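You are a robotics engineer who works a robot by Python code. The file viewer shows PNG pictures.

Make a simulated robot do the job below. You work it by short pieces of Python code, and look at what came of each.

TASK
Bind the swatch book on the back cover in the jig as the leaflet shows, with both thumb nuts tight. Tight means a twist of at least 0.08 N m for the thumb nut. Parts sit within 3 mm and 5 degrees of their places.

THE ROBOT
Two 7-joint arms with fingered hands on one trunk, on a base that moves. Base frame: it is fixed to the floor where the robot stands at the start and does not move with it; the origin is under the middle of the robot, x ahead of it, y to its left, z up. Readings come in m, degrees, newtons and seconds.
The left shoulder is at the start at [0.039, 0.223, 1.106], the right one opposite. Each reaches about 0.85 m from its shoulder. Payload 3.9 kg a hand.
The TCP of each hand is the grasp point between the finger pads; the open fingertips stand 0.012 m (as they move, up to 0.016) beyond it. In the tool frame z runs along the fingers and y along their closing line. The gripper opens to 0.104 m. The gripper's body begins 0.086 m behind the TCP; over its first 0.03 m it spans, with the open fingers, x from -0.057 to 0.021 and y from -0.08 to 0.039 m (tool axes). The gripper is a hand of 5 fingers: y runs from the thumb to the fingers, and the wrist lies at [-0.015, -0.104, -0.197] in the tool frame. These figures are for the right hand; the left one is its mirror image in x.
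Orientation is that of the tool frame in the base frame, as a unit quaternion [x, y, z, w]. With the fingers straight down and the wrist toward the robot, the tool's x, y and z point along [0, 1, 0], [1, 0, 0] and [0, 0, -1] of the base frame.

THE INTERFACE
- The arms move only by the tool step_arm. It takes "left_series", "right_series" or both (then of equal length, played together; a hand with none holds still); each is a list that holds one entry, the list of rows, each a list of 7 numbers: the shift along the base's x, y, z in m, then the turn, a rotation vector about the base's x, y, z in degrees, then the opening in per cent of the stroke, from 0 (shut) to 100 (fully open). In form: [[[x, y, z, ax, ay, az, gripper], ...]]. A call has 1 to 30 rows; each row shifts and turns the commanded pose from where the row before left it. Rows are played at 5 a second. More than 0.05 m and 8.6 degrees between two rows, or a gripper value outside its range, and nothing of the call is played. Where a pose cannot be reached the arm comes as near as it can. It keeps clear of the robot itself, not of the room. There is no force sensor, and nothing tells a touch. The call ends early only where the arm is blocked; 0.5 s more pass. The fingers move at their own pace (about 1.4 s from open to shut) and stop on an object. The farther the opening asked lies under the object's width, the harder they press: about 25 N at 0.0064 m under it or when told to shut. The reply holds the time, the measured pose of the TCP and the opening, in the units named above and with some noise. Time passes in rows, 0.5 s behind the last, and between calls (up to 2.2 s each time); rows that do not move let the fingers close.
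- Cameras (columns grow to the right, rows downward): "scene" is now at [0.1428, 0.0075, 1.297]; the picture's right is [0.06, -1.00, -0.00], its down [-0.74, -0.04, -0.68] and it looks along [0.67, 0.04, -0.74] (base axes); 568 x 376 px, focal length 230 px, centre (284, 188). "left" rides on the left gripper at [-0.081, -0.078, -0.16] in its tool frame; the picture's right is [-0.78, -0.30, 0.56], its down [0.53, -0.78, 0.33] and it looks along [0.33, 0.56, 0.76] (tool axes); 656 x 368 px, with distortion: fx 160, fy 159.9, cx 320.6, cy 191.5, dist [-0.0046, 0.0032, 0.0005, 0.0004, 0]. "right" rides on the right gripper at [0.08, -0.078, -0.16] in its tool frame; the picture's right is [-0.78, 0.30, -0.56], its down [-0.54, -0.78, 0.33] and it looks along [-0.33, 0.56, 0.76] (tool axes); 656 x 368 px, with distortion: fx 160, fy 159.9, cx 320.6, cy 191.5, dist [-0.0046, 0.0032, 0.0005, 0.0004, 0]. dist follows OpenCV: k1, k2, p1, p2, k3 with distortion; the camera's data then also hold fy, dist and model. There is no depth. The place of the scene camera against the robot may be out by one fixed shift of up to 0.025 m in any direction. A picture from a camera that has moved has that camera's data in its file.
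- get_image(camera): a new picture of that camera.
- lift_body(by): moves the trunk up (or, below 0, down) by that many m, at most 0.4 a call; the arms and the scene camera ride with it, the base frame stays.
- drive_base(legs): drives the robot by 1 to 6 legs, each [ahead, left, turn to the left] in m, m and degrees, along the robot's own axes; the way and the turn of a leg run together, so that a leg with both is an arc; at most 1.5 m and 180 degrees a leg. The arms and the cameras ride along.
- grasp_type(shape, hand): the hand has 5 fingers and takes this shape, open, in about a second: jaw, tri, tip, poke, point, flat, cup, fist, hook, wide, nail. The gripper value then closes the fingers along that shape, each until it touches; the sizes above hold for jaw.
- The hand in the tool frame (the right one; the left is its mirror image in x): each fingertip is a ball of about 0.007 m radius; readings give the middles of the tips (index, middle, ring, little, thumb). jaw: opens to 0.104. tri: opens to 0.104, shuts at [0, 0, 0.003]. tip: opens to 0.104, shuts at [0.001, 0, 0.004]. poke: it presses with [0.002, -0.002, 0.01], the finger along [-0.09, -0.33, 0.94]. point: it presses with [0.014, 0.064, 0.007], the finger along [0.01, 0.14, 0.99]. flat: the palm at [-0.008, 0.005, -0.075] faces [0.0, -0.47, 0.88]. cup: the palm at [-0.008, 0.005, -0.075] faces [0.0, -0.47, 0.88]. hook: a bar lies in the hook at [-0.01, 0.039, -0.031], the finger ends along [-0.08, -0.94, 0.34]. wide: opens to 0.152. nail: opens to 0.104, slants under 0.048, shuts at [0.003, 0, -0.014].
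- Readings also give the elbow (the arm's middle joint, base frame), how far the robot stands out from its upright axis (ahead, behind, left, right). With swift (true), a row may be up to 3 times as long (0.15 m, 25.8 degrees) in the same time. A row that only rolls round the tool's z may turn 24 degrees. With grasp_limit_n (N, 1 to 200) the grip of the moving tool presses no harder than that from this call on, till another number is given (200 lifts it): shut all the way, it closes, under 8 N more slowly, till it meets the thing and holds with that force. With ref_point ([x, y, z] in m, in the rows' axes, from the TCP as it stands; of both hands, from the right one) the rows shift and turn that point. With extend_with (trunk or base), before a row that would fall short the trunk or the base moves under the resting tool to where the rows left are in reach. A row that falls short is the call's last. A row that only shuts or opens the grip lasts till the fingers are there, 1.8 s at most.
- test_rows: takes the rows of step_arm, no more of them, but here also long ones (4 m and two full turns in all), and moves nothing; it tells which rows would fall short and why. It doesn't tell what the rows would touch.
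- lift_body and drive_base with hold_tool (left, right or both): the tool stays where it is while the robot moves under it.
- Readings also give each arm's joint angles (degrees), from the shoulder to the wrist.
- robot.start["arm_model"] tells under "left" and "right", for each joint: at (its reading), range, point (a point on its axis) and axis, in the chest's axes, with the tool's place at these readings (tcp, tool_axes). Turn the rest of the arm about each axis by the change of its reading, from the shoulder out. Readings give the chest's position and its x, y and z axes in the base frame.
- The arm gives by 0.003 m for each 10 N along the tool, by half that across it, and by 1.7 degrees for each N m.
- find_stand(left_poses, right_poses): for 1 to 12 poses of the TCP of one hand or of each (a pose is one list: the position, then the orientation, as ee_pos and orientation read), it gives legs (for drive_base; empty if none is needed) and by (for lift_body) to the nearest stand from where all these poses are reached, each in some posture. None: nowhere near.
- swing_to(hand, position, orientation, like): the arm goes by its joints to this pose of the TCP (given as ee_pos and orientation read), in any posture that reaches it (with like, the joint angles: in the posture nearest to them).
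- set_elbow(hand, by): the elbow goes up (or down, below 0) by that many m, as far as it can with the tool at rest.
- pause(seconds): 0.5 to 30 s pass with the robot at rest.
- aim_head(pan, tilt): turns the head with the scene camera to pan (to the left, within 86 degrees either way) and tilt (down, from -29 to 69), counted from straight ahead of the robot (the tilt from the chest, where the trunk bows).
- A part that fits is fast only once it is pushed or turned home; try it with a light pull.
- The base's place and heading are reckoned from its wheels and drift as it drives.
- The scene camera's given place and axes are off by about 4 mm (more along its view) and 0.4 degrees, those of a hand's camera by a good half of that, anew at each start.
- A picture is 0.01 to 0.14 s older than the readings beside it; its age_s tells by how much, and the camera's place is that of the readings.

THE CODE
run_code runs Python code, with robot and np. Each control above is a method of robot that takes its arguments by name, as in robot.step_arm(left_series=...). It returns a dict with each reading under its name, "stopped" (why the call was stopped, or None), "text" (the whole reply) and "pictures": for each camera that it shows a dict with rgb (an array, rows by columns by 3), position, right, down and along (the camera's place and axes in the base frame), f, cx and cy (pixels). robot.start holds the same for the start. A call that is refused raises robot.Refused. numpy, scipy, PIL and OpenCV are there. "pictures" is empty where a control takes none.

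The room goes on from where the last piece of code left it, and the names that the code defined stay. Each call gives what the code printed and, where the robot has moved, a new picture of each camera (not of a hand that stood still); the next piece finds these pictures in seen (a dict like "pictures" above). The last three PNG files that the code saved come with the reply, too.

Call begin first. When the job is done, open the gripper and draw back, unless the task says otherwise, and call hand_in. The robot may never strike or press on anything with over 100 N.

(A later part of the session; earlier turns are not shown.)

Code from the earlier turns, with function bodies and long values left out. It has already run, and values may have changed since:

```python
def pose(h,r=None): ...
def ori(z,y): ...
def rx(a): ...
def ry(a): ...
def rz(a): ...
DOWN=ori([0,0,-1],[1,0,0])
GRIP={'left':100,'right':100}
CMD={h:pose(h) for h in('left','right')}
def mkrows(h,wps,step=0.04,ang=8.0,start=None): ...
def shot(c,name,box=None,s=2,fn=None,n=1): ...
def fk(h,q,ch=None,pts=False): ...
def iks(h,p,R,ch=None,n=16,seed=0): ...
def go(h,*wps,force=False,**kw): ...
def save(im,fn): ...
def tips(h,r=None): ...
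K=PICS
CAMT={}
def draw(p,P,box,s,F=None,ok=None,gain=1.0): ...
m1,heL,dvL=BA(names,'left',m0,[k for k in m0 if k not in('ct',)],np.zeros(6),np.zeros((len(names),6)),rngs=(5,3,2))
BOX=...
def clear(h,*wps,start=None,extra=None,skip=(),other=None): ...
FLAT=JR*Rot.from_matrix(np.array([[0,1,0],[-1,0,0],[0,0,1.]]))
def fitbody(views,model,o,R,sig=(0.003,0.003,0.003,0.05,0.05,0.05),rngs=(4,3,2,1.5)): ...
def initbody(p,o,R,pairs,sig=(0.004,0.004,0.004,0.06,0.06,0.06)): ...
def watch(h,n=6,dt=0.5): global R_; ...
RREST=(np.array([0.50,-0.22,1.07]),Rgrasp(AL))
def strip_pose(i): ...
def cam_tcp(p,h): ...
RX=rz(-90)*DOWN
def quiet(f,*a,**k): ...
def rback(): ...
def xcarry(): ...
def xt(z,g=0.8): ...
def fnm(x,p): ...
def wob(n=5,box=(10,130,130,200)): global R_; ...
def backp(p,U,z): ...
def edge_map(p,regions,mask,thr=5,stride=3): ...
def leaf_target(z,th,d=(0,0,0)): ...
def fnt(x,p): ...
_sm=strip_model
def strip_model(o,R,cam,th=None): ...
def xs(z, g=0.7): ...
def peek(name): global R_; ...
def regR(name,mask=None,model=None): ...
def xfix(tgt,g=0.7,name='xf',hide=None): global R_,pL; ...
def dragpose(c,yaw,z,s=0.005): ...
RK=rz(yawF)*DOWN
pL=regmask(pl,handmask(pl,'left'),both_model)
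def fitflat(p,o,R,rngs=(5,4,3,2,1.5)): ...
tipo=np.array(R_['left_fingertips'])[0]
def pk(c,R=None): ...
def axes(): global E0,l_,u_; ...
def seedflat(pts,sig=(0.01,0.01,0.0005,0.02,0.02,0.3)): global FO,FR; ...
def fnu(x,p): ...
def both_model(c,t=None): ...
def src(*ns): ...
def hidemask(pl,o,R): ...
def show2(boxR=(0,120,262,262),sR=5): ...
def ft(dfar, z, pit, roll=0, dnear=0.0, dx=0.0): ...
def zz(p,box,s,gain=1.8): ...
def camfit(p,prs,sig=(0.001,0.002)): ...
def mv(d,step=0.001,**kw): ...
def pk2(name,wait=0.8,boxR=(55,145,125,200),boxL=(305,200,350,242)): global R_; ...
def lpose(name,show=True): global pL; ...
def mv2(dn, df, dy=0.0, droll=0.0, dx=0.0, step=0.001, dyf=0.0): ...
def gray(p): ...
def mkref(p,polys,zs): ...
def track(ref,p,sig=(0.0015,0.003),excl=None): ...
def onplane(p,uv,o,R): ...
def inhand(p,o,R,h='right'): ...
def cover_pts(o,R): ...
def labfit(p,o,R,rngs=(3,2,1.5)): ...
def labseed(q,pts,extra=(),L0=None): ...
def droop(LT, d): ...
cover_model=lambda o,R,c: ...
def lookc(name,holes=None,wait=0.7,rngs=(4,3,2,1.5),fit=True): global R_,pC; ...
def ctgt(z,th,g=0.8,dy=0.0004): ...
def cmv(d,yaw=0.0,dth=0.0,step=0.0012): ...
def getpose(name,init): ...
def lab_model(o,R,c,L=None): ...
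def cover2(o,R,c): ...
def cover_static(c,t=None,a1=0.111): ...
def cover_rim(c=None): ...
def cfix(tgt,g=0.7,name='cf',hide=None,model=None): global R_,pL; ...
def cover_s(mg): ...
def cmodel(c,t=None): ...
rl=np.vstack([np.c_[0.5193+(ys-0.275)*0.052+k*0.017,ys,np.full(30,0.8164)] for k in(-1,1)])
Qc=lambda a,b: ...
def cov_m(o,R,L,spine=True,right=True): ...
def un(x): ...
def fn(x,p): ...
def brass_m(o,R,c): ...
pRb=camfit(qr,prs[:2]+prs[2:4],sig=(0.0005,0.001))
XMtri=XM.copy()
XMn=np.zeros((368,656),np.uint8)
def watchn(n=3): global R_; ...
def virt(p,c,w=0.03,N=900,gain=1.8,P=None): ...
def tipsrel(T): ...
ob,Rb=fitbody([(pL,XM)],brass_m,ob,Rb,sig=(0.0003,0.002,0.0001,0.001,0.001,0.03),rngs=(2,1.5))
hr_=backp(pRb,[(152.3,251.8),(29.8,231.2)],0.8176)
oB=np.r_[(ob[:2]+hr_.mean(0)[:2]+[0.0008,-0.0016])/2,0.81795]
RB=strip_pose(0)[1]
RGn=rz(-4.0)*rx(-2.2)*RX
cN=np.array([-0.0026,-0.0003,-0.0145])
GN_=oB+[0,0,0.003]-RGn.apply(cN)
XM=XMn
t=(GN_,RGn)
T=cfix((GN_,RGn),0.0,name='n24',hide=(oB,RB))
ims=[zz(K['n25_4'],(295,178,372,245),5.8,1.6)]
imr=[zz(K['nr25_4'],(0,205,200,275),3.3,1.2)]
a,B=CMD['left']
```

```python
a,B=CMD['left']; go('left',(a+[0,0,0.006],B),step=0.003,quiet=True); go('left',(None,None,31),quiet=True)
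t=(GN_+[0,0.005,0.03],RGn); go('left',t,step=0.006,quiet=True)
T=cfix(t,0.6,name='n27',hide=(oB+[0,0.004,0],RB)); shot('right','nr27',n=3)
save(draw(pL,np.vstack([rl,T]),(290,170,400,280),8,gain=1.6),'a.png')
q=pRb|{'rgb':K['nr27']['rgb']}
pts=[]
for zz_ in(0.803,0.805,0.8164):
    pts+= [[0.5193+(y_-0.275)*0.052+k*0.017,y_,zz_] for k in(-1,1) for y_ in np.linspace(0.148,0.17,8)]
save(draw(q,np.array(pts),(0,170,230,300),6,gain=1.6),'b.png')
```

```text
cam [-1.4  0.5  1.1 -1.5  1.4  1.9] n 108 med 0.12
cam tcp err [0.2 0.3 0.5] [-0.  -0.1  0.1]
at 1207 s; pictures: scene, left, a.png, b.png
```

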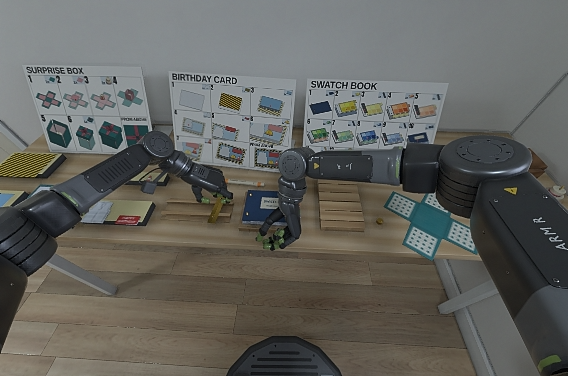

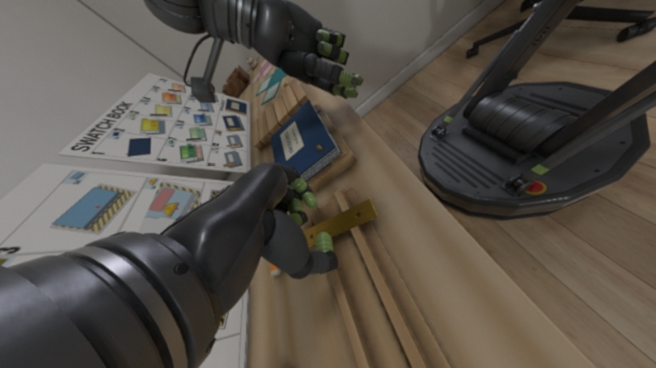

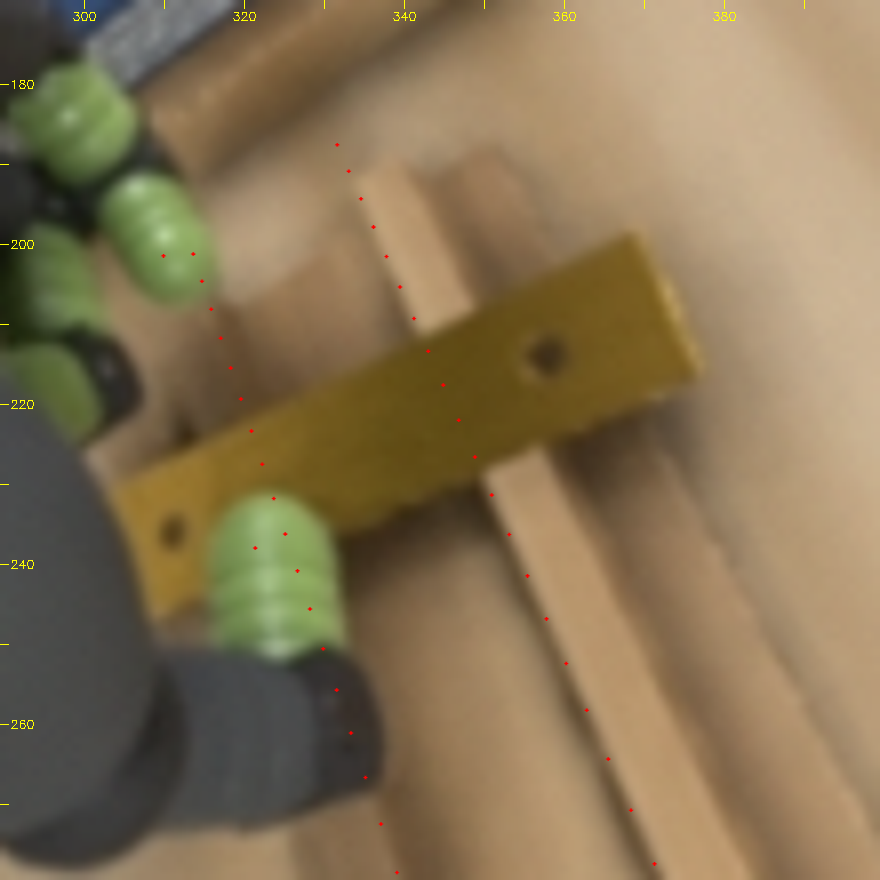

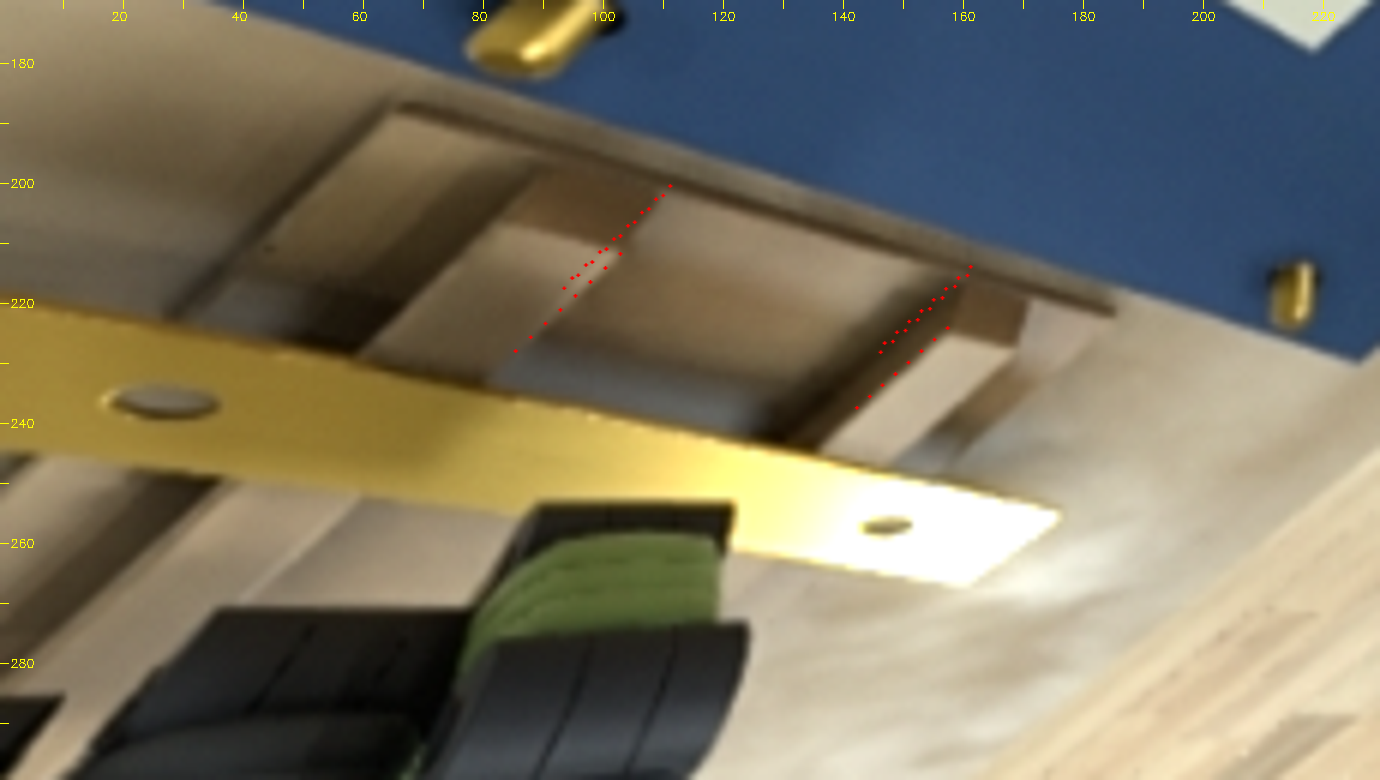

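```python
hs=backp(pL,[(357.2,214.2),(310.9,236.1)],0.8176); hr_=backp(pRb,[(147,257),(26,236.3)],0.8176); print(hs.mean(0),hr_.mean(0),np.linalg.norm(hs[1]-hs[0]))
oB=np.r_[hs.mean(0)[:2],0.81795]; m1['s0x'],m1['s0y']=oB[:2]; m1['s0a']=np.degrees(np.arctan2(*(hs[1]-hs[0])[1::-1])); RB=strip_pose(0)[1]; print(oB,m1['s0a'])
RS=rz(-3.0)*rx(-1.5)*RX
xr=0.5193+(oB[1]-0.018-0.275)*0.052
GS=np.array([xr+0.0009-0.0002,oB[1]-0.0003,0.8164-0.003+0.0037]); print(GS)
go('left',(GS+[0,0.005,0.062],RS),step=0.015,quiet=True)
R_=robot.grasp_type(shape='tri',hand='left'); GRIP['left']=100; XM=XMtri
go('left',(None,None,29),quiet=True); R_=robot.pause(seconds=0.5)
def tr3(T): print('tips in strip frame',(RB.inv().apply(T[[0,1,4]]-oB)*1000).round(1).tolist(),'x off rails',round((T[[0,1],0].mean()-(0.5193+(T[0,1]-0.275)*0.052))*1000,2))
t=(GS+[0,0,0.018],RS); go('left',t,step=0.012,quiet=True); T=cfix(t,0.7,hide=(oB,RB))
t=(GS+[0,0,0.010],RS); go('left',t,step=0.003,quiet=True); T=cfix(t,0.6,hide=(oB,RB)); tr3(T)
t=(GS+[0,0,0.003],RS); go('left',t,step=0.002,quiet=True); T=cfix(t,0.5,hide=(oB,RB)); tr3(T)
t=(GS,RS); go('left',t,step=0.0015,quiet=True); T=cfix(t,0.0,name='g10',hide=(oB,RB)); tr3(T); print('raw',cam_tcp(K['g10'],'left')[0]-GS)
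save(draw(pL,np.vstack([_sm(oB,RB,pL['position'])[0],T,rl]),(280,170,390,270),9,gain=1.6),'a.png')
```

```text
[0.5167 0.1903 0.8176] [0.5155 0.1922 0.8176] 0.0698292540269984
[0.5167 0.1903 0.8179] -8.39465687126551
[0.5147 0.19   0.8171]
cam [-1.7  0.2  1.9 -1.4  0.8  1.1] n 96 med 0.15
cam tcp err [-0.1  0.1  0. ] [ 0.1 -0.   0.1]
cam [-2.4 -0.6  1.7 -2.2 -0.4 -0.5] n 98 med 0.14
cam tcp err [-0.2 -0.1 -0.3] [ 0.1 -0.1  0.2]
tips in strip frame [[24.2, -8.6, 4.8], [22.0, 9.3, 5.4], [-22.0, -3.8, 4.5]] x off rails -0.01
cam [-2.8  0.   1.8 -1.5 -0.1  0.7] n 102 med 0.15
cam tcp err [-0.1 -0.2 -0.3] [ 0.2 -0.   0.1]
tips in strip frame [[24.3, -8.4, -2.2], [22.1, 9.4, -1.6], [-21.9, -3.7, -2.5]] x off rails 0.13
cam [-1.7  0.4  1.4 -1.8  1.   1.4] n 102 med 0.14
cam tcp err [ 0.  -0.2  0.6] [ 0.2 -0.1  0.1]
tips in strip frame [[24.3, -8.9, -4.5], [22.1, 9.6, -3.7], [-21.9, -3.5, -4.6]] x off rails -0.04
raw [-0.0019  0.0006  0.001 ]
at 1218 s; pictures: scene, left, a.png
```

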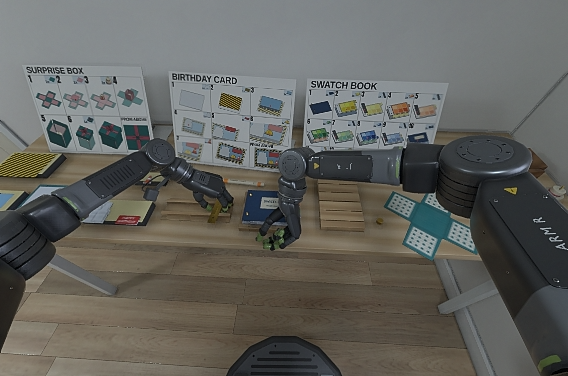

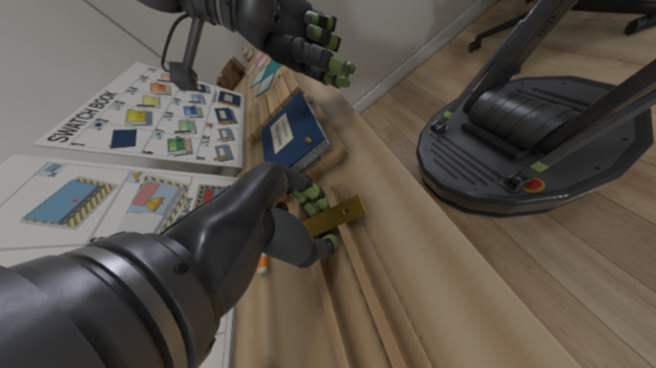

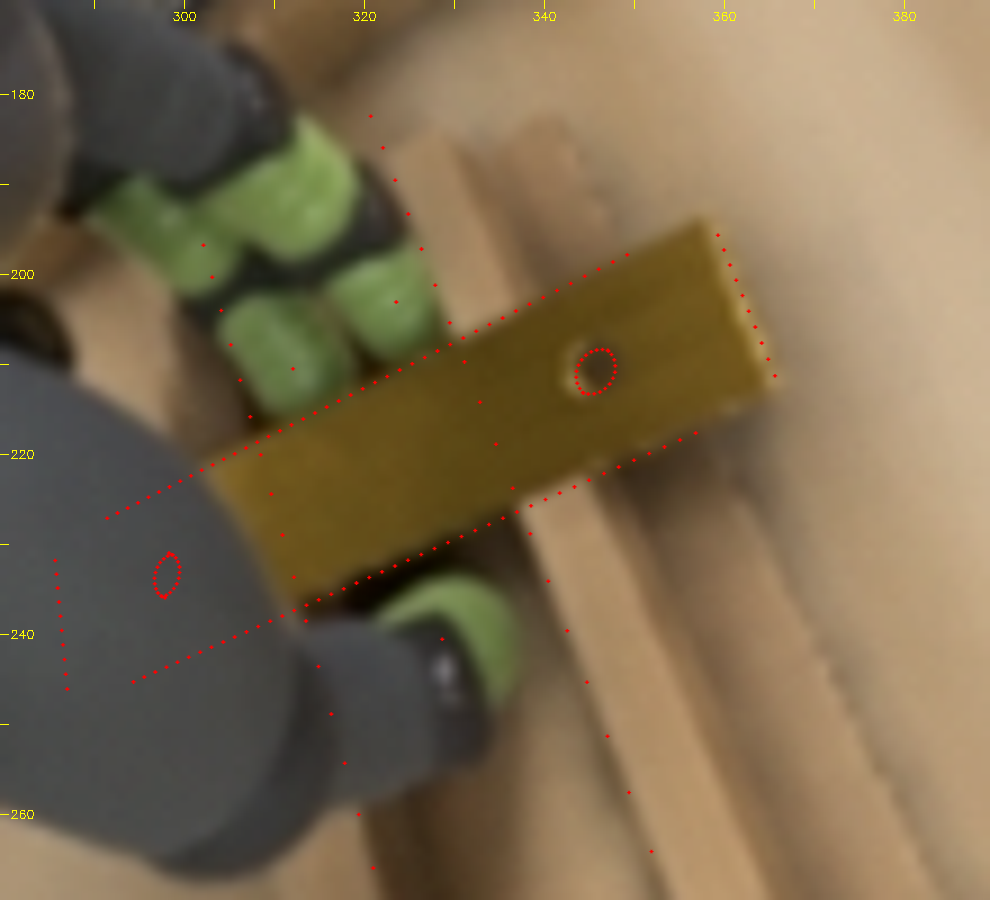

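```python
go('left',(None,None,19),grasp_limit_n=3.0,quiet=True); watch('left',3)
T=cfix((GS,RS),0.0,name='g11',hide=(oB,RB)); p0=pL; shot('right','gr11',n=2)
a,B=CMD['left']; go('left',(a+[0,0,0.006],B),step=0.0015,quiet=True)
def monitor(tag,first,waits,moves={},boxL=(295,182,372,249),boxR=(0,205,200,275)):
    global R_
    ims=[zz(K[first[0]],boxL,5.8,1.6)]; imr=[zz(K[first[1]],boxR,3.3,1.2)]
    for i,w_ in enumerate(waits):
        if i in moves: moves[i]()
        R_=robot.pause(seconds=w_); print((np.array(R_['left_fingertips'])[[0,1,4]]*1000).ravel().round(1),R_['left_opening'])
        shot('left',f'{tag}_{i}',n=2); shot('right',f'{tag}r_{i}',n=2); ims.append(zz(K[f'{tag}_{i}'],boxL,5.8,1.6)); imr.append(zz(K[f'{tag}r_{i}'],boxR,3.3,1.2))
    while len(ims)<6: ims.append(ims[-1]*0); imr.append(imr[-1]*0)
    save(np.vstack([np.hstack(ims[:3]),np.hstack(ims[3:])]),'a.png'); save(np.hstack([np.vstack(imr[:3]),np.vstack(imr[3:])]),'b.png')
monitor('g12',('g11','gr11'),(0.5,2,3,4,4))
```

```text
[ -8.7  17.4   4.2   9.2  16.2   3.1  -0.2 -17.1   2.2] 0.0209
[ -9.   16.1   4.    9.7  14.7   3.2   0.  -15.8   3. ] 0.0182
[ -9.   16.1   4.    9.7  14.7   3.2   0.  -15.8   3. ] 0.0175
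cam [-1.8  0.5  1.5 -1.   1.3  1.7] n 103 med 0.14
cam tcp err [ 0.2 -0.4  0.2] [ 0.2 -0.1  0.1]
[ -8.6  16.8   4.    9.1  17.5   4.1   0.6 -17.    3.2] 0.0187
[ -8.6  16.8   4.    9.1  17.5   4.1   0.6 -17.    3.2] 0.0187
[ -8.6  16.8   4.    9.1  17.5   4.1   0.6 -17.    3.2] 0.0187
[ -8.6  16.8   4.    9.1  17.5   4.1   0.6 -17.    3.2] 0.0187
[ -8.6  16.8   4.    9.1  17.5   4.1   0.6 -17.    3.2] 0.0187
at 1236 s; pictures: scene, left, a.png, b.png
```

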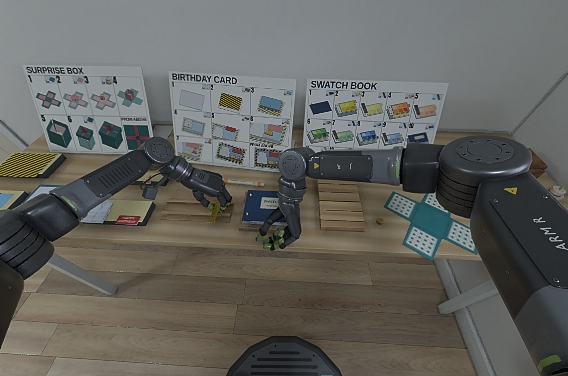

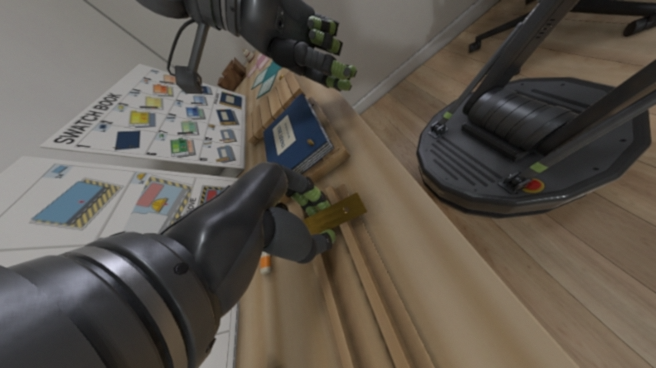

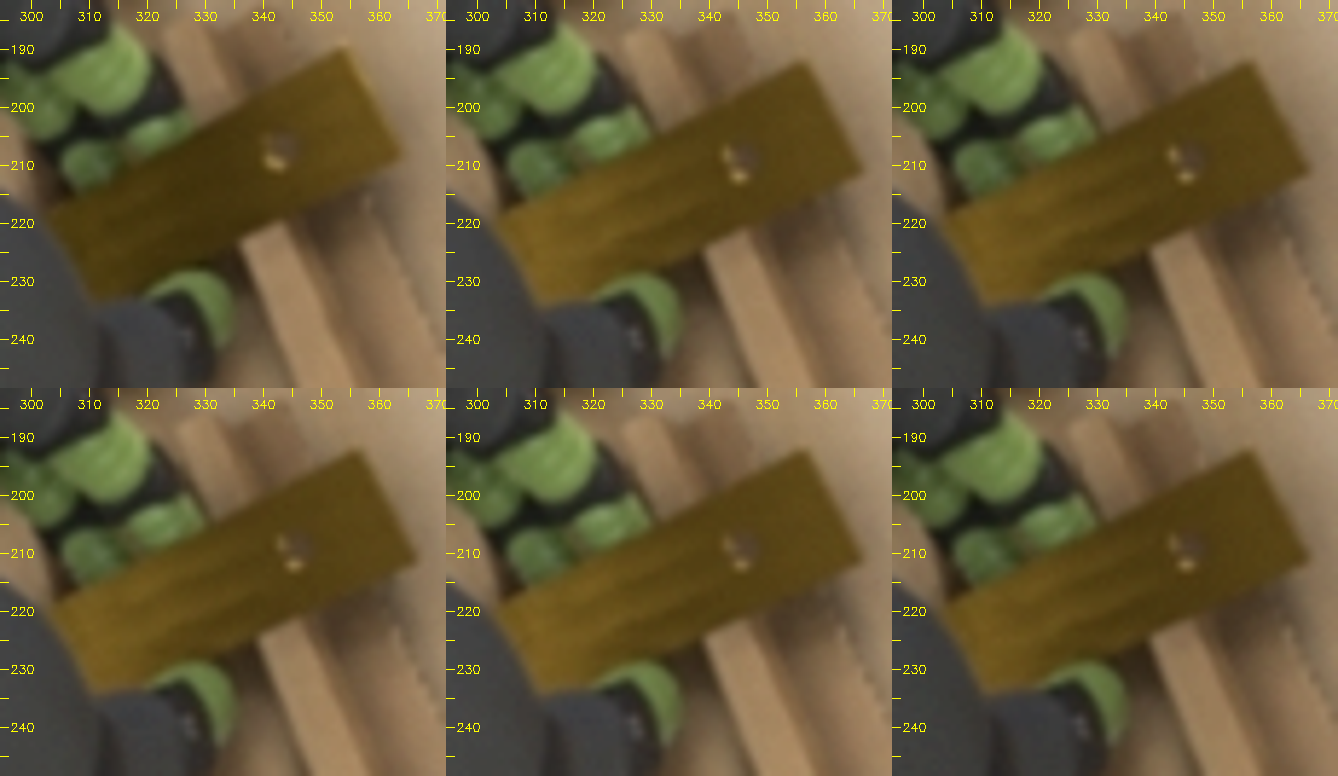

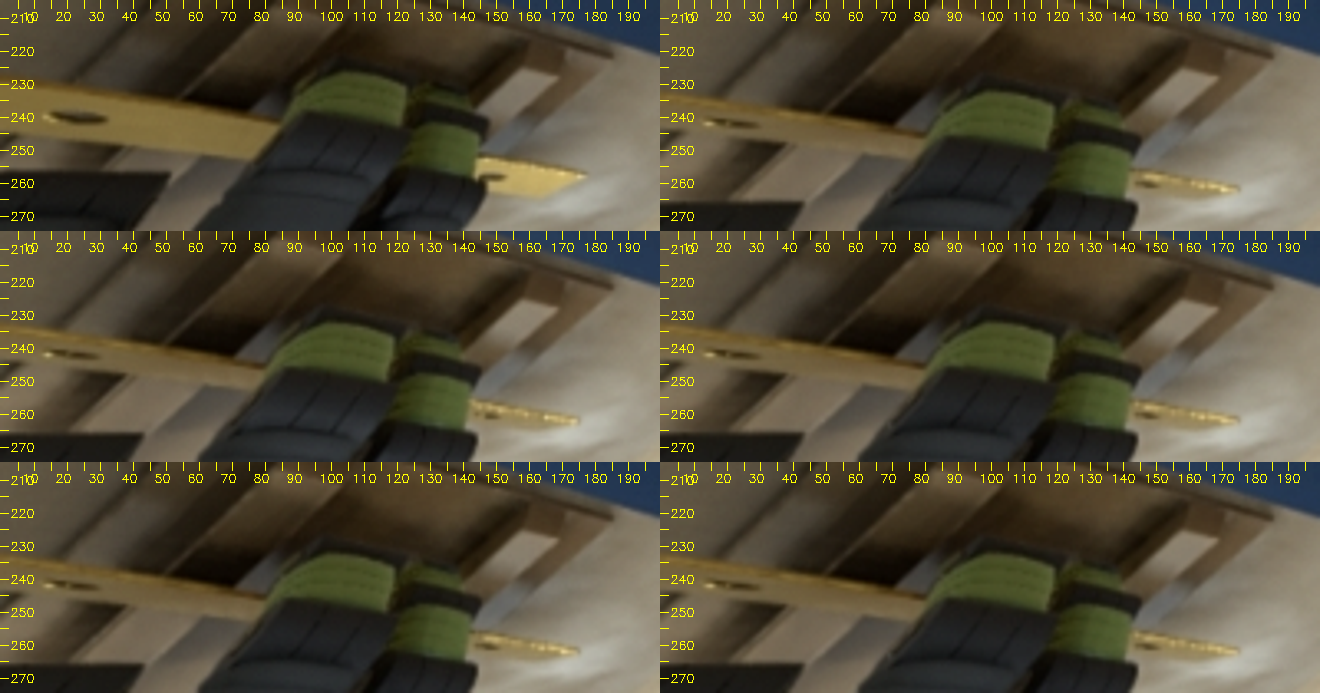

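```python
go('left',(GS+[0,0,0.0005],RS),step=0.0015,quiet=True)
go('left',(None,None,29),quiet=True); R_=robot.pause(seconds=0.8)
t=(GS+[0,0,0.035],RS); go('left',t,step=0.004,quiet=True); T=cfix(t,0.5,name='g13',hide=(oB,RB)); shot('right','gr13',n=3)
save(draw(pL,np.vstack([_sm(oB,RB,pL['position'])[0],rl]),(290,170,400,270),8,gain=1.6),'a.png'); save(zz(K['gr13'],(0,190,230,300),5,1.2),'b.png')
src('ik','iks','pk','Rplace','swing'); print(robot.start['arm_model']['right']['range'],robot.start['arm_model']['left']['range'])
```

```text
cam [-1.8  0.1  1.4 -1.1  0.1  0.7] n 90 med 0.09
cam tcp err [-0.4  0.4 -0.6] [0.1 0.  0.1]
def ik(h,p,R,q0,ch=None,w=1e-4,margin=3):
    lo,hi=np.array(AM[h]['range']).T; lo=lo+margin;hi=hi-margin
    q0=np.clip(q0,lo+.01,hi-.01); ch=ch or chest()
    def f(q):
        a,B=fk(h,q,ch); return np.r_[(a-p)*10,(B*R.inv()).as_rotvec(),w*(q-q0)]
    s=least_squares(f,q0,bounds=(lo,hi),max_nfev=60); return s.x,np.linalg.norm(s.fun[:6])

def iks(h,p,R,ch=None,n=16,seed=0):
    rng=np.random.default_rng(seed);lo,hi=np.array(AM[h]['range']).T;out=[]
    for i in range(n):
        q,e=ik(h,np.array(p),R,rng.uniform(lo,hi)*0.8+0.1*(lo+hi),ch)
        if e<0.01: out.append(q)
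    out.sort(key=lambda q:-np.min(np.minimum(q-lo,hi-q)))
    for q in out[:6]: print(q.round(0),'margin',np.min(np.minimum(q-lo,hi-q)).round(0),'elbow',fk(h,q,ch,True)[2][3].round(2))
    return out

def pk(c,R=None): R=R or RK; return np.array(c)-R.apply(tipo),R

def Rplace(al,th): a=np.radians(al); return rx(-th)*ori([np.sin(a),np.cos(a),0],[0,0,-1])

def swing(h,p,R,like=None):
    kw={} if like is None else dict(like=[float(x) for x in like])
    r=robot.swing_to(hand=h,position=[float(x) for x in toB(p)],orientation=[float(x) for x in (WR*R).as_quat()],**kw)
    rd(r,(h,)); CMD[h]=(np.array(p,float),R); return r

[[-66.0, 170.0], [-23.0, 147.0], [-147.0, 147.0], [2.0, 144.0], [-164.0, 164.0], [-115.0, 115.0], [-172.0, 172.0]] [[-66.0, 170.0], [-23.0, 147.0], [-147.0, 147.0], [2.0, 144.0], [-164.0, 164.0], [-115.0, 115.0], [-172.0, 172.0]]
at 1242 s; pictures: scene, left, a.png, b.png
```

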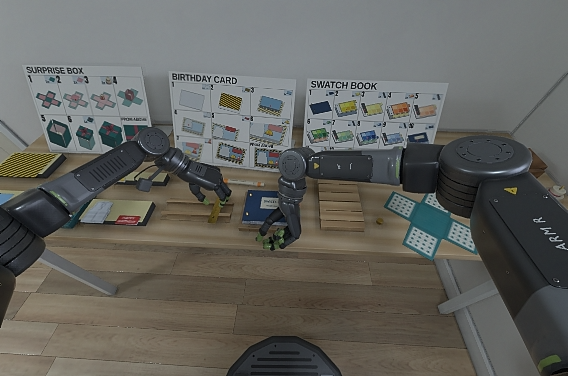

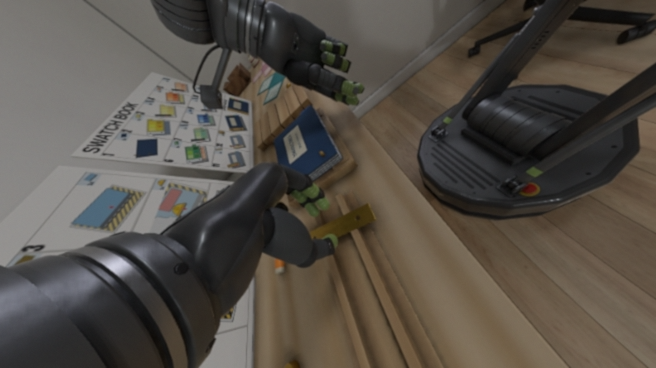

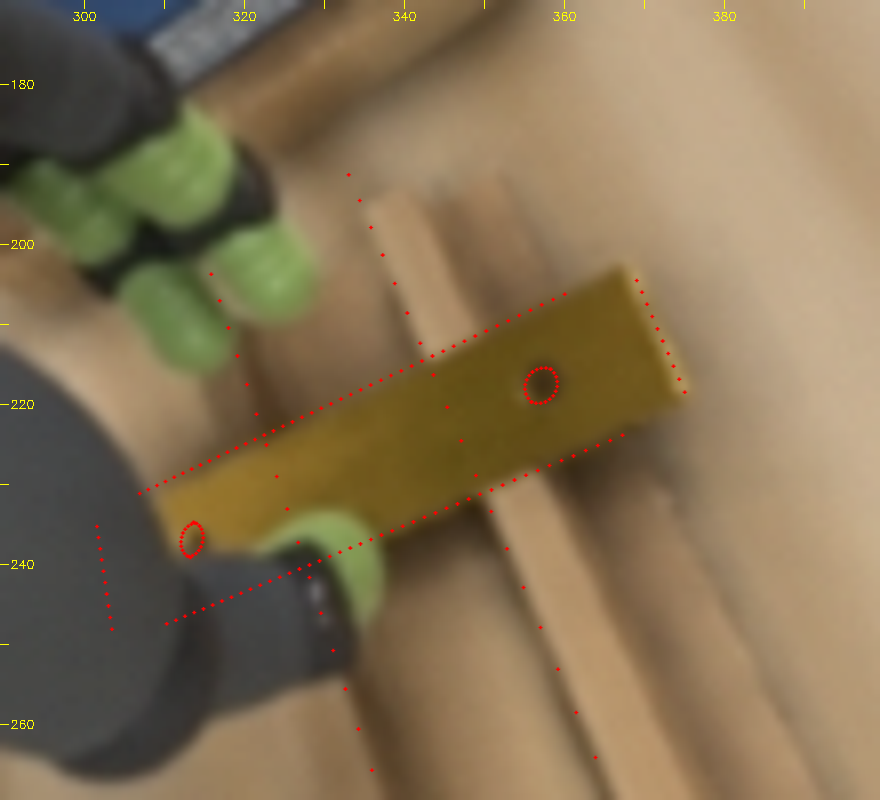

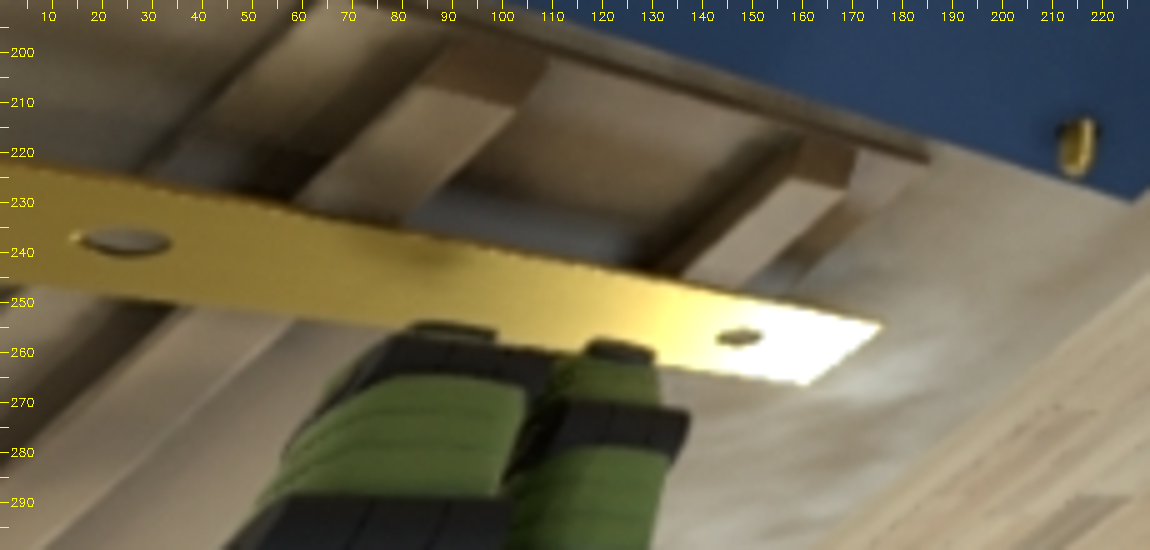

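```python
print(fk('right',np.array(R_['right_joint angles']))[0],pose('right')[0], RK.as_matrix(), tipo)
def Rax(yaw,pit): return rz(yaw)*ry(pit)*ori([1,0,0],[0,0,-1])
for h in('right','left'):
    for nm,P,R in(('pick',[0.472,0.197,0.845],Rax(-7,22)),('place',[0.458,0.094,0.865],Rax(-2.5,4))):
        print(h,nm); iks(h,P,R,n=10)
```

```text
[0.3881 0.0399 0.8548] [0.3898 0.0402 0.854 ] [[-0.4479  0.8941  0.    ]
 [ 0.8941  0.4479  0.    ]
 [ 0.      0.     -1.    ]] [-0.0024 -0.001   0.0027]
right pick
right place
[  35.   -7.  -74.   89.  -17.  -93. -106.] margin 16.0 elbow [ 0.21 -0.17  0.93]
[  31.   -9.  -70.   89.  -22.  -92. -110.] margin 14.0 elbow [ 0.19 -0.17  0.92]
[  18.  -15.  -57.   89.  -36.  -84. -124.] margin 8.0 elbow [ 0.12 -0.13  0.9 ]
[  88.  -17. -127.   89.   41.  -81.  -50.] margin 6.0 elbow [ 0.33 -0.12  1.16]
[  13.  -19.  -51.   89.  -42.  -80. -129.] margin 4.0 elbow [ 0.09 -0.11  0.9 ]
[  11.  -20.  -50.   89.  -44.  -79. -130.] margin 3.0 elbow [ 0.09 -0.11  0.9 ]
left pick
[  45.   53.  -71.  120.   31.  -71. -118.] margin 24.0 elbow [0.18 0.46 1.04]
[  75.   53. -107.  120. -147.   60.   80.] margin 17.0 elbow [0.23 0.46 1.13]
[  20.   39.  -37.  120. -156.   82.   40.] margin 8.0 elbow [0.12 0.41 0.95]
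[  19.   38.  -35.  120. -157.   82.   39.] margin 7.0 elbow [0.12 0.41 0.94]
[  13.   30.  -25.  120. -161.   86.   29.] margin 3.0 elbow [0.1  0.37 0.91]
left place
[  35.   34.  -72.  121.   -5.  -83. -106.] margin 23.0 elbow [0.19 0.38 0.96]
[ 49.  36. -87. 121.  -0. -83. -94.] margin 23.0 elbow [0.23 0.39 1.  ]
[  20.   27.  -55.  121.  -10.  -81. -121.] margin 23.0 elbow [0.13 0.35 0.91]
[  96.   15. -141.  121.   16.  -76.  -43.] margin 6.0 elbow [0.34 0.29 1.2 ]
[-10. -20. -13. 121. 158.  63.  -2.] margin 3.0 elbow [-0.02  0.1   0.89]
at 1242 s; pictures: none, as the robot has not moved
```

```python
print(np.round(R_['right_joint angles']),np.round(R_['left_joint angles']))
for yw in(50,70,90):
    print('press',yw); iks('right',[0.565,0.186,0.825],rz(yw)*DOWN,n=8)
TOPR=(np.array([0.572,-0.012,0.868]),rz(-10)*DOWN); print('top',TOPR[0]+TOPR[1].apply(CAMT['right'][0])); iks('right',*TOPR,n=8)
PRE=(np.array([0.415,0.205,0.89]),Rax(-7,22))
w=[(np.array([0.50,0.205,0.92]),RS,12),PRE]
clear('left',*w,other=RREST); rows,_,_=mkrows('left',w,0.15,25); print(robot.test_rows(left_series=[rows])['text'][:400])
```

```text
[  84.   14. -107.   78.  -61.   72.  -44.] [ 65.  42. -72.  70. 109. -71. -75.]
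press 50
[  81.  -18. -116.   36.   99.  -32.    5.] margin 5.0 elbow [ 0.32 -0.12  1.13]
[ 59. -20. -50.  36.  37. -53.  -7.] margin 3.0 elbow [ 0.29 -0.11  1.04]
press 70
press 90
top [0.5088 0.0804 1.025 ]
[  90.    9. -112.   78. -127.   66.  -84.] margin 32.0 elbow [ 0.35 -0.26  1.18]
[  92.    8. -115.   79.   55.  -64.   97.] margin 31.0 elbow [ 0.35 -0.26  1.19]
[  74.   11.  -88.   78. -143.   79.  -97.] margin 21.0 elbow [ 0.33 -0.28  1.1 ]
[  59.    8.  -65.   78. -161.   87. -112.] margin 3.0 elbow [ 0.3  -0.26  1.02]
clear {'strips': (0.024, 0, 0)}
every row is in reach
left fingertips at the last pose, as now bent (base frame): [[0.404, 0.226, 0.867], [0.409, 0.209, 0.867], [0.371, 0.181, 0.917], [0.369, 0.169, 0.92], [0.422, 0.223, 0.909]]
at 1242 s; pictures: scene
```

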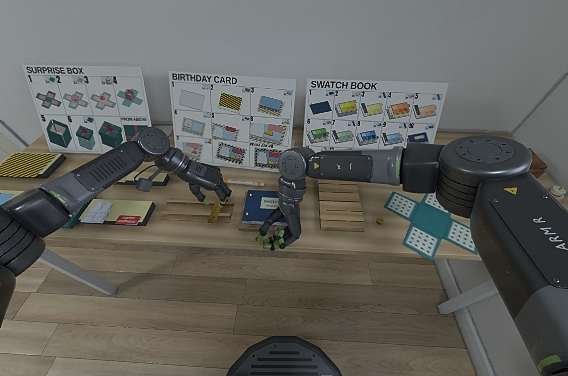

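```python
BOX['stack']=([0.447,-0.058,0.8],[0.567,0.107,0.8415])
q0=np.array([90,9,-112,78,-127,66,-84.])
for yw in(50,65,80):
    for tl in(15,25):
        Rp=rz(yw)*ry(-tl)*DOWN; P=np.array([0.563,0.185,0.822]); print('press',yw,tl,Rp.apply([0,0,1]).round(2),'cam',(P+Rp.apply(CAMT['right'][0])).round(3))
        out=quiet(iks,'right',P,Rp,n=10)
        for q in out[:3]: print('    ',q.round(0))
        clear('right',(P,Rp),start=(P,Rp),skip=('strips','table'),other=(np.array([0.472,0.197,0.845]),Rax(-7,22)))
```

```text
press 50 15 [ 0.17  0.2  -0.97] cam [0.427 0.147 0.953]
     [  75.   -6. -107.   55. -127.   20. -142.]
     [  78.   -6. -112.   55. -126.   18. -136.]
     [  80.   -7. -116.   55.   54.  -16.   48.]
clear {'jig': (0.026, 0, 4), 'posts': (0.029, 0, 5), 'stack': (0.025, 0, 4), 'hand': (-0.003, 0, 8)}
press 50 25 [ 0.27  0.32 -0.91] cam [0.413 0.131 0.931]
     [ 63.  -0. -89.  60.  27. -19.  42.]
     [  71.   -1. -104.   60.   15.  -16.   70.]
     [  56.   -1.  -77.   60. -148.   23. -157.]
clear {'jig': (0.017, 0, 4), 'posts': (0.015, 0, 5), 'stack': (0.018, 0, 5), 'hand': (-0.005, 0, 8)}
press 65 15 [ 0.11  0.23 -0.97] cam [0.441 0.113 0.953]
     [  73.   -6. -100.   45.  106.  -22.  -29.]
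     [ 61.  -7. -70.  45.  75. -35. -29.]
     [ 48. -18. -29.  44.  42. -50. -43.]
clear {'jig': (0.022, 0, 4), 'posts': (0.028, 0, 5), 'stack': (0.019, 0, 4), 'hand': (0.032, 0, 8)}
press 65 25 [ 0.18  0.38 -0.91] cam [0.432 0.094 0.931]
     [ 57.  -3. -71.  49. -94.  25. 140.]
     [  81.   -7. -128.   49. -130.  -11. -128.]
     [  79.   -6. -122.   49. -148.   -9. -115.]
clear {'jig': (0.013, 0, 4), 'posts': (0.012, 0, 5), 'stack': (0.012, 0, 4), 'hand': (0.035, 0, 8)}
press 80 15 [ 0.04  0.25 -0.97] cam [0.464 0.084 0.953]
     [  62.  -18.  -44.   21. -101.   51.  110.]
     [ 61. -20. -33.  21.  67. -53. -70.]
     [  79.  -20. -144.   21.   17.   39.   93.]
clear {'jig': (0.02, 0, 4), 'posts': (0.025, 0, 4), 'stack': (0.016, 0, 4)}
press 80 25 [ 0.07  0.42 -0.91] cam [0.46  0.064 0.931]
     [  76.  -14. -132.   26.   20.   37.   77.]
     [ 57. -15. -42.  26. -92.  49. 101.]
     [  76.  -14. -132.   26. -159.  -37. -103.]
clear {'jig': (0.01, 0, 4), 'posts': (0.014, 0, 5), 'stack': (0.009, 0, 4)}
at 1242 s; pictures: none, as the robot has not moved
```

```python
hs=backp(pL,[(357.0,217.6),(313.4,237.2)],0.8176); hr_=backp(pRb,[(147.3,257),(23.8,238)],0.8176); print(hs.mean(0),hr_.mean(0))
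oB=np.r_[(hs.mean(0)[:2]+hr_.mean(0)[:2]+[0.001,-0.0017])/2,0.81795]; m1['s0x'],m1['s0y']=oB[:2]; m1['s0a']=np.degrees(np.arctan2(*(hr_[1]-hr_[0])[1::-1])); RB=strip_pose(0)[1]; YB=m1['s0a']; print(oB,YB)
rback()
PRE=(np.array([0.415,0.205,0.885]),Rax(YB,20))
w=[(np.array([0.50,0.205,0.92]),RS,12),PRE]
go('left',*w,step=0.02,ang=6); R_=robot.pause(seconds=0.8)
shot('left','f0',n=3); p=K['f0']
save(draw(p,np.vstack([_sm(oB,RB,p['position'])[0],rl,cmodel(p['position'])[0]]),(200,100,520,330),4,gain=1.4),'a.png')
```

```text
[0.5167 0.1906 0.8176] [0.5155 0.1932 0.8176]
[0.5166 0.1911 0.8179] -6.833207636004865
left [0.415  0.2072 0.8836] y [-0.346  0.043 -0.937] z [ 0.931 -0.11  -0.349] op 0.0139 tri [65.3, 62.0, -95.2, 134.0, 28.6, -69.2, -102.2]
   err mm [ 0.   2.2 -1.4] deg [0.2 0.4 0.1]
at 1254 s; pictures: scene, right, left, a.png
```

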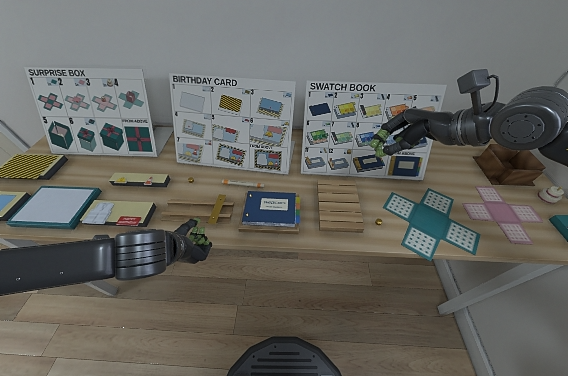

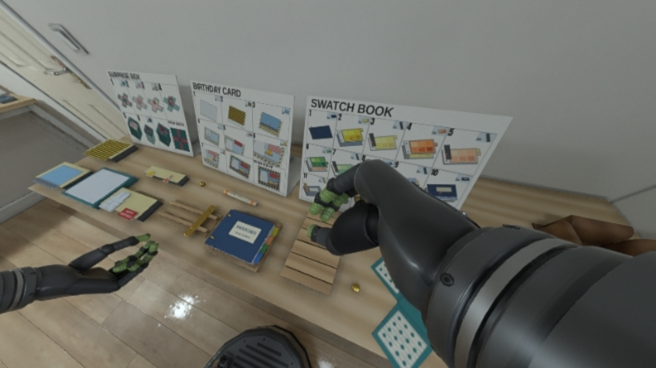

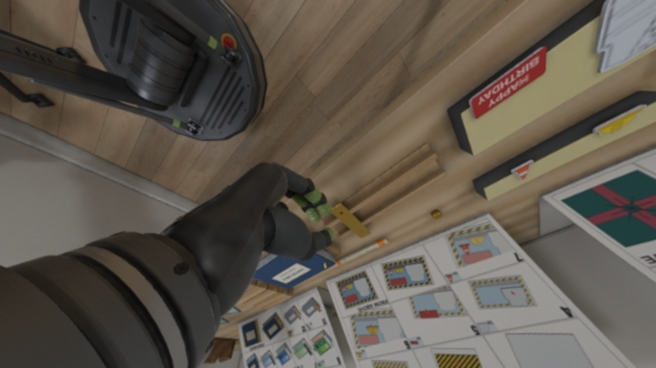

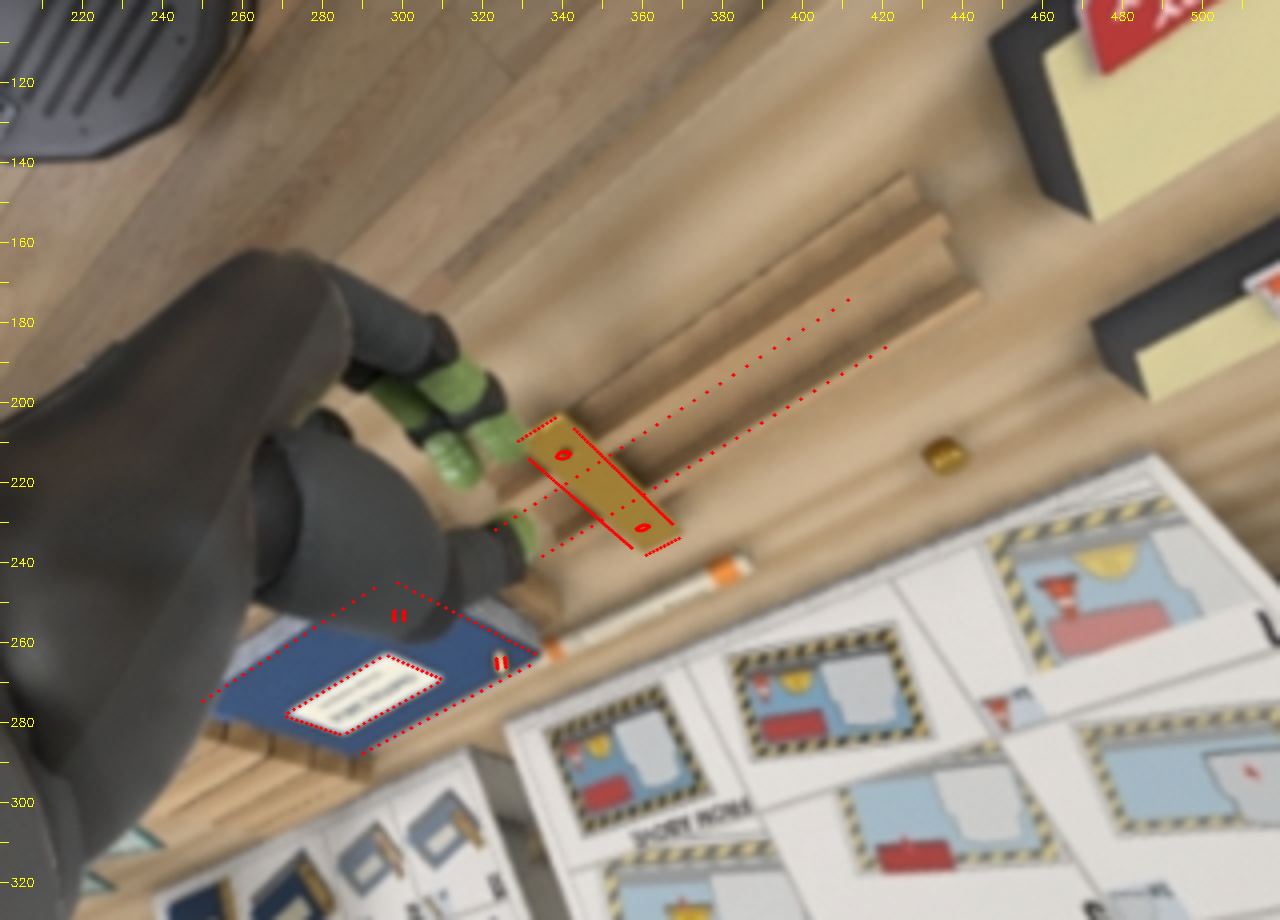

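```python
R_=robot.grasp_type(shape='poke',hand='right'); print(np.array(R_['right_fingertips'])*1000,R_['right_opening']); GRIP['right']=100
Rp=rz(62)*ry(-17)*DOWN
uB=np.array([np.cos(np.radians(YB)),np.sin(np.radians(YB)),0])
HOV=(oB+uB*0.045+[0,0,0.05],Rp)
for w in([(np.array([0.53,-0.02,0.98]),rz(30)*ry(-17)*rx(15)*DOWN),(HOV[0]+[0,-0.02,0.04],Rp),HOV],):
    clear('right',*w,other=CMD['left']); rows,_,_=mkrows('right',w,0.15,25); t=robot.test_rows(right_series=[rows]); print(t['text'][:700])
```

```text
[[  2.3   5.8   4.6]
 [ -9.5  -3.3 -45.6]
 [-24.7  -7.  -52.5]
 [-38.4  -8.9 -56.6]
 [  9.3   1.  -38.7]] 0.0003
clear {'strips': (0.035, 2, 0)}
every row is in reach
right fingertips at the last pose, as now bent (base frame): [[0.55, 0.264, 0.864], [0.559, 0.239, 0.911], [0.574, 0.232, 0.915], [0.588, 0.228, 0.921], [0.541, 0.247, 0.905]]
at 1256 s; pictures: scene, right
```

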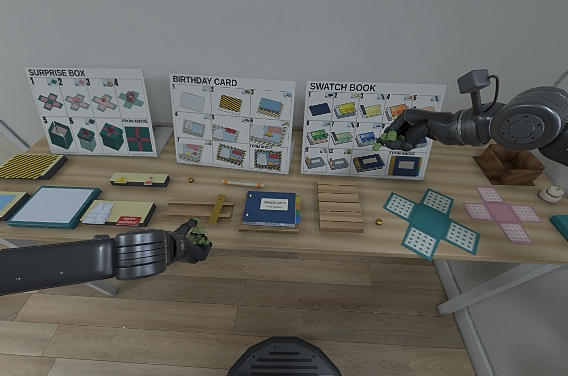

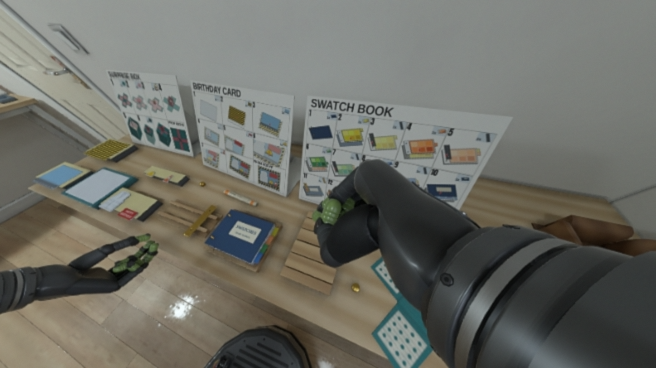

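```python
go('right',(None,None,0),quiet=True,grasp_limit_n=10); R_=robot.pause(seconds=0.8); print(np.array(R_['right_fingertips'])[[0,4]]*1000)
go('right',*w,step=0.025,ang=6); R_=robot.pause(seconds=1.0); tipR=np.array(R_['right_fingertips'])[0]; print(tipR*1000)
shot('left','f1',n=3); shot('right','f1r',n=3); p=K['f1']; pr=K['f1r']; T=tips('right')[[0]]; print(T)
save(draw(p,np.vstack([_sm(oB,RB,p['position'])[0],T]),(290,170,420,290),8,gain=1.4),'a.png')
save(draw(pr,np.vstack([_sm(oB,RB,pr['position'])[0],T,rl,cmodel(pr['position'])[0]]),(100,60,500,368),3,gain=1.3),'b.png')
```

```text
[[  2.4   1.4   3. ]
 [  6.3  -2.8 -41.2]]
right [0.5589 0.1851 0.8679] y [0.448 0.845 0.292] z [ 0.146  0.253 -0.957] op 0.0003 poke [95.6, -10.9, -137.1, 58.4, -139.8, -4.2, -100.5]
   err mm [-2.4 -0.7 -0.1] deg [-0.3 -0.5 -0.1]
[2.4 1.4 3. ]
[[0.5579 0.1884 0.8655]]
at 1265 s; pictures: scene, right, a.png, b.png
```

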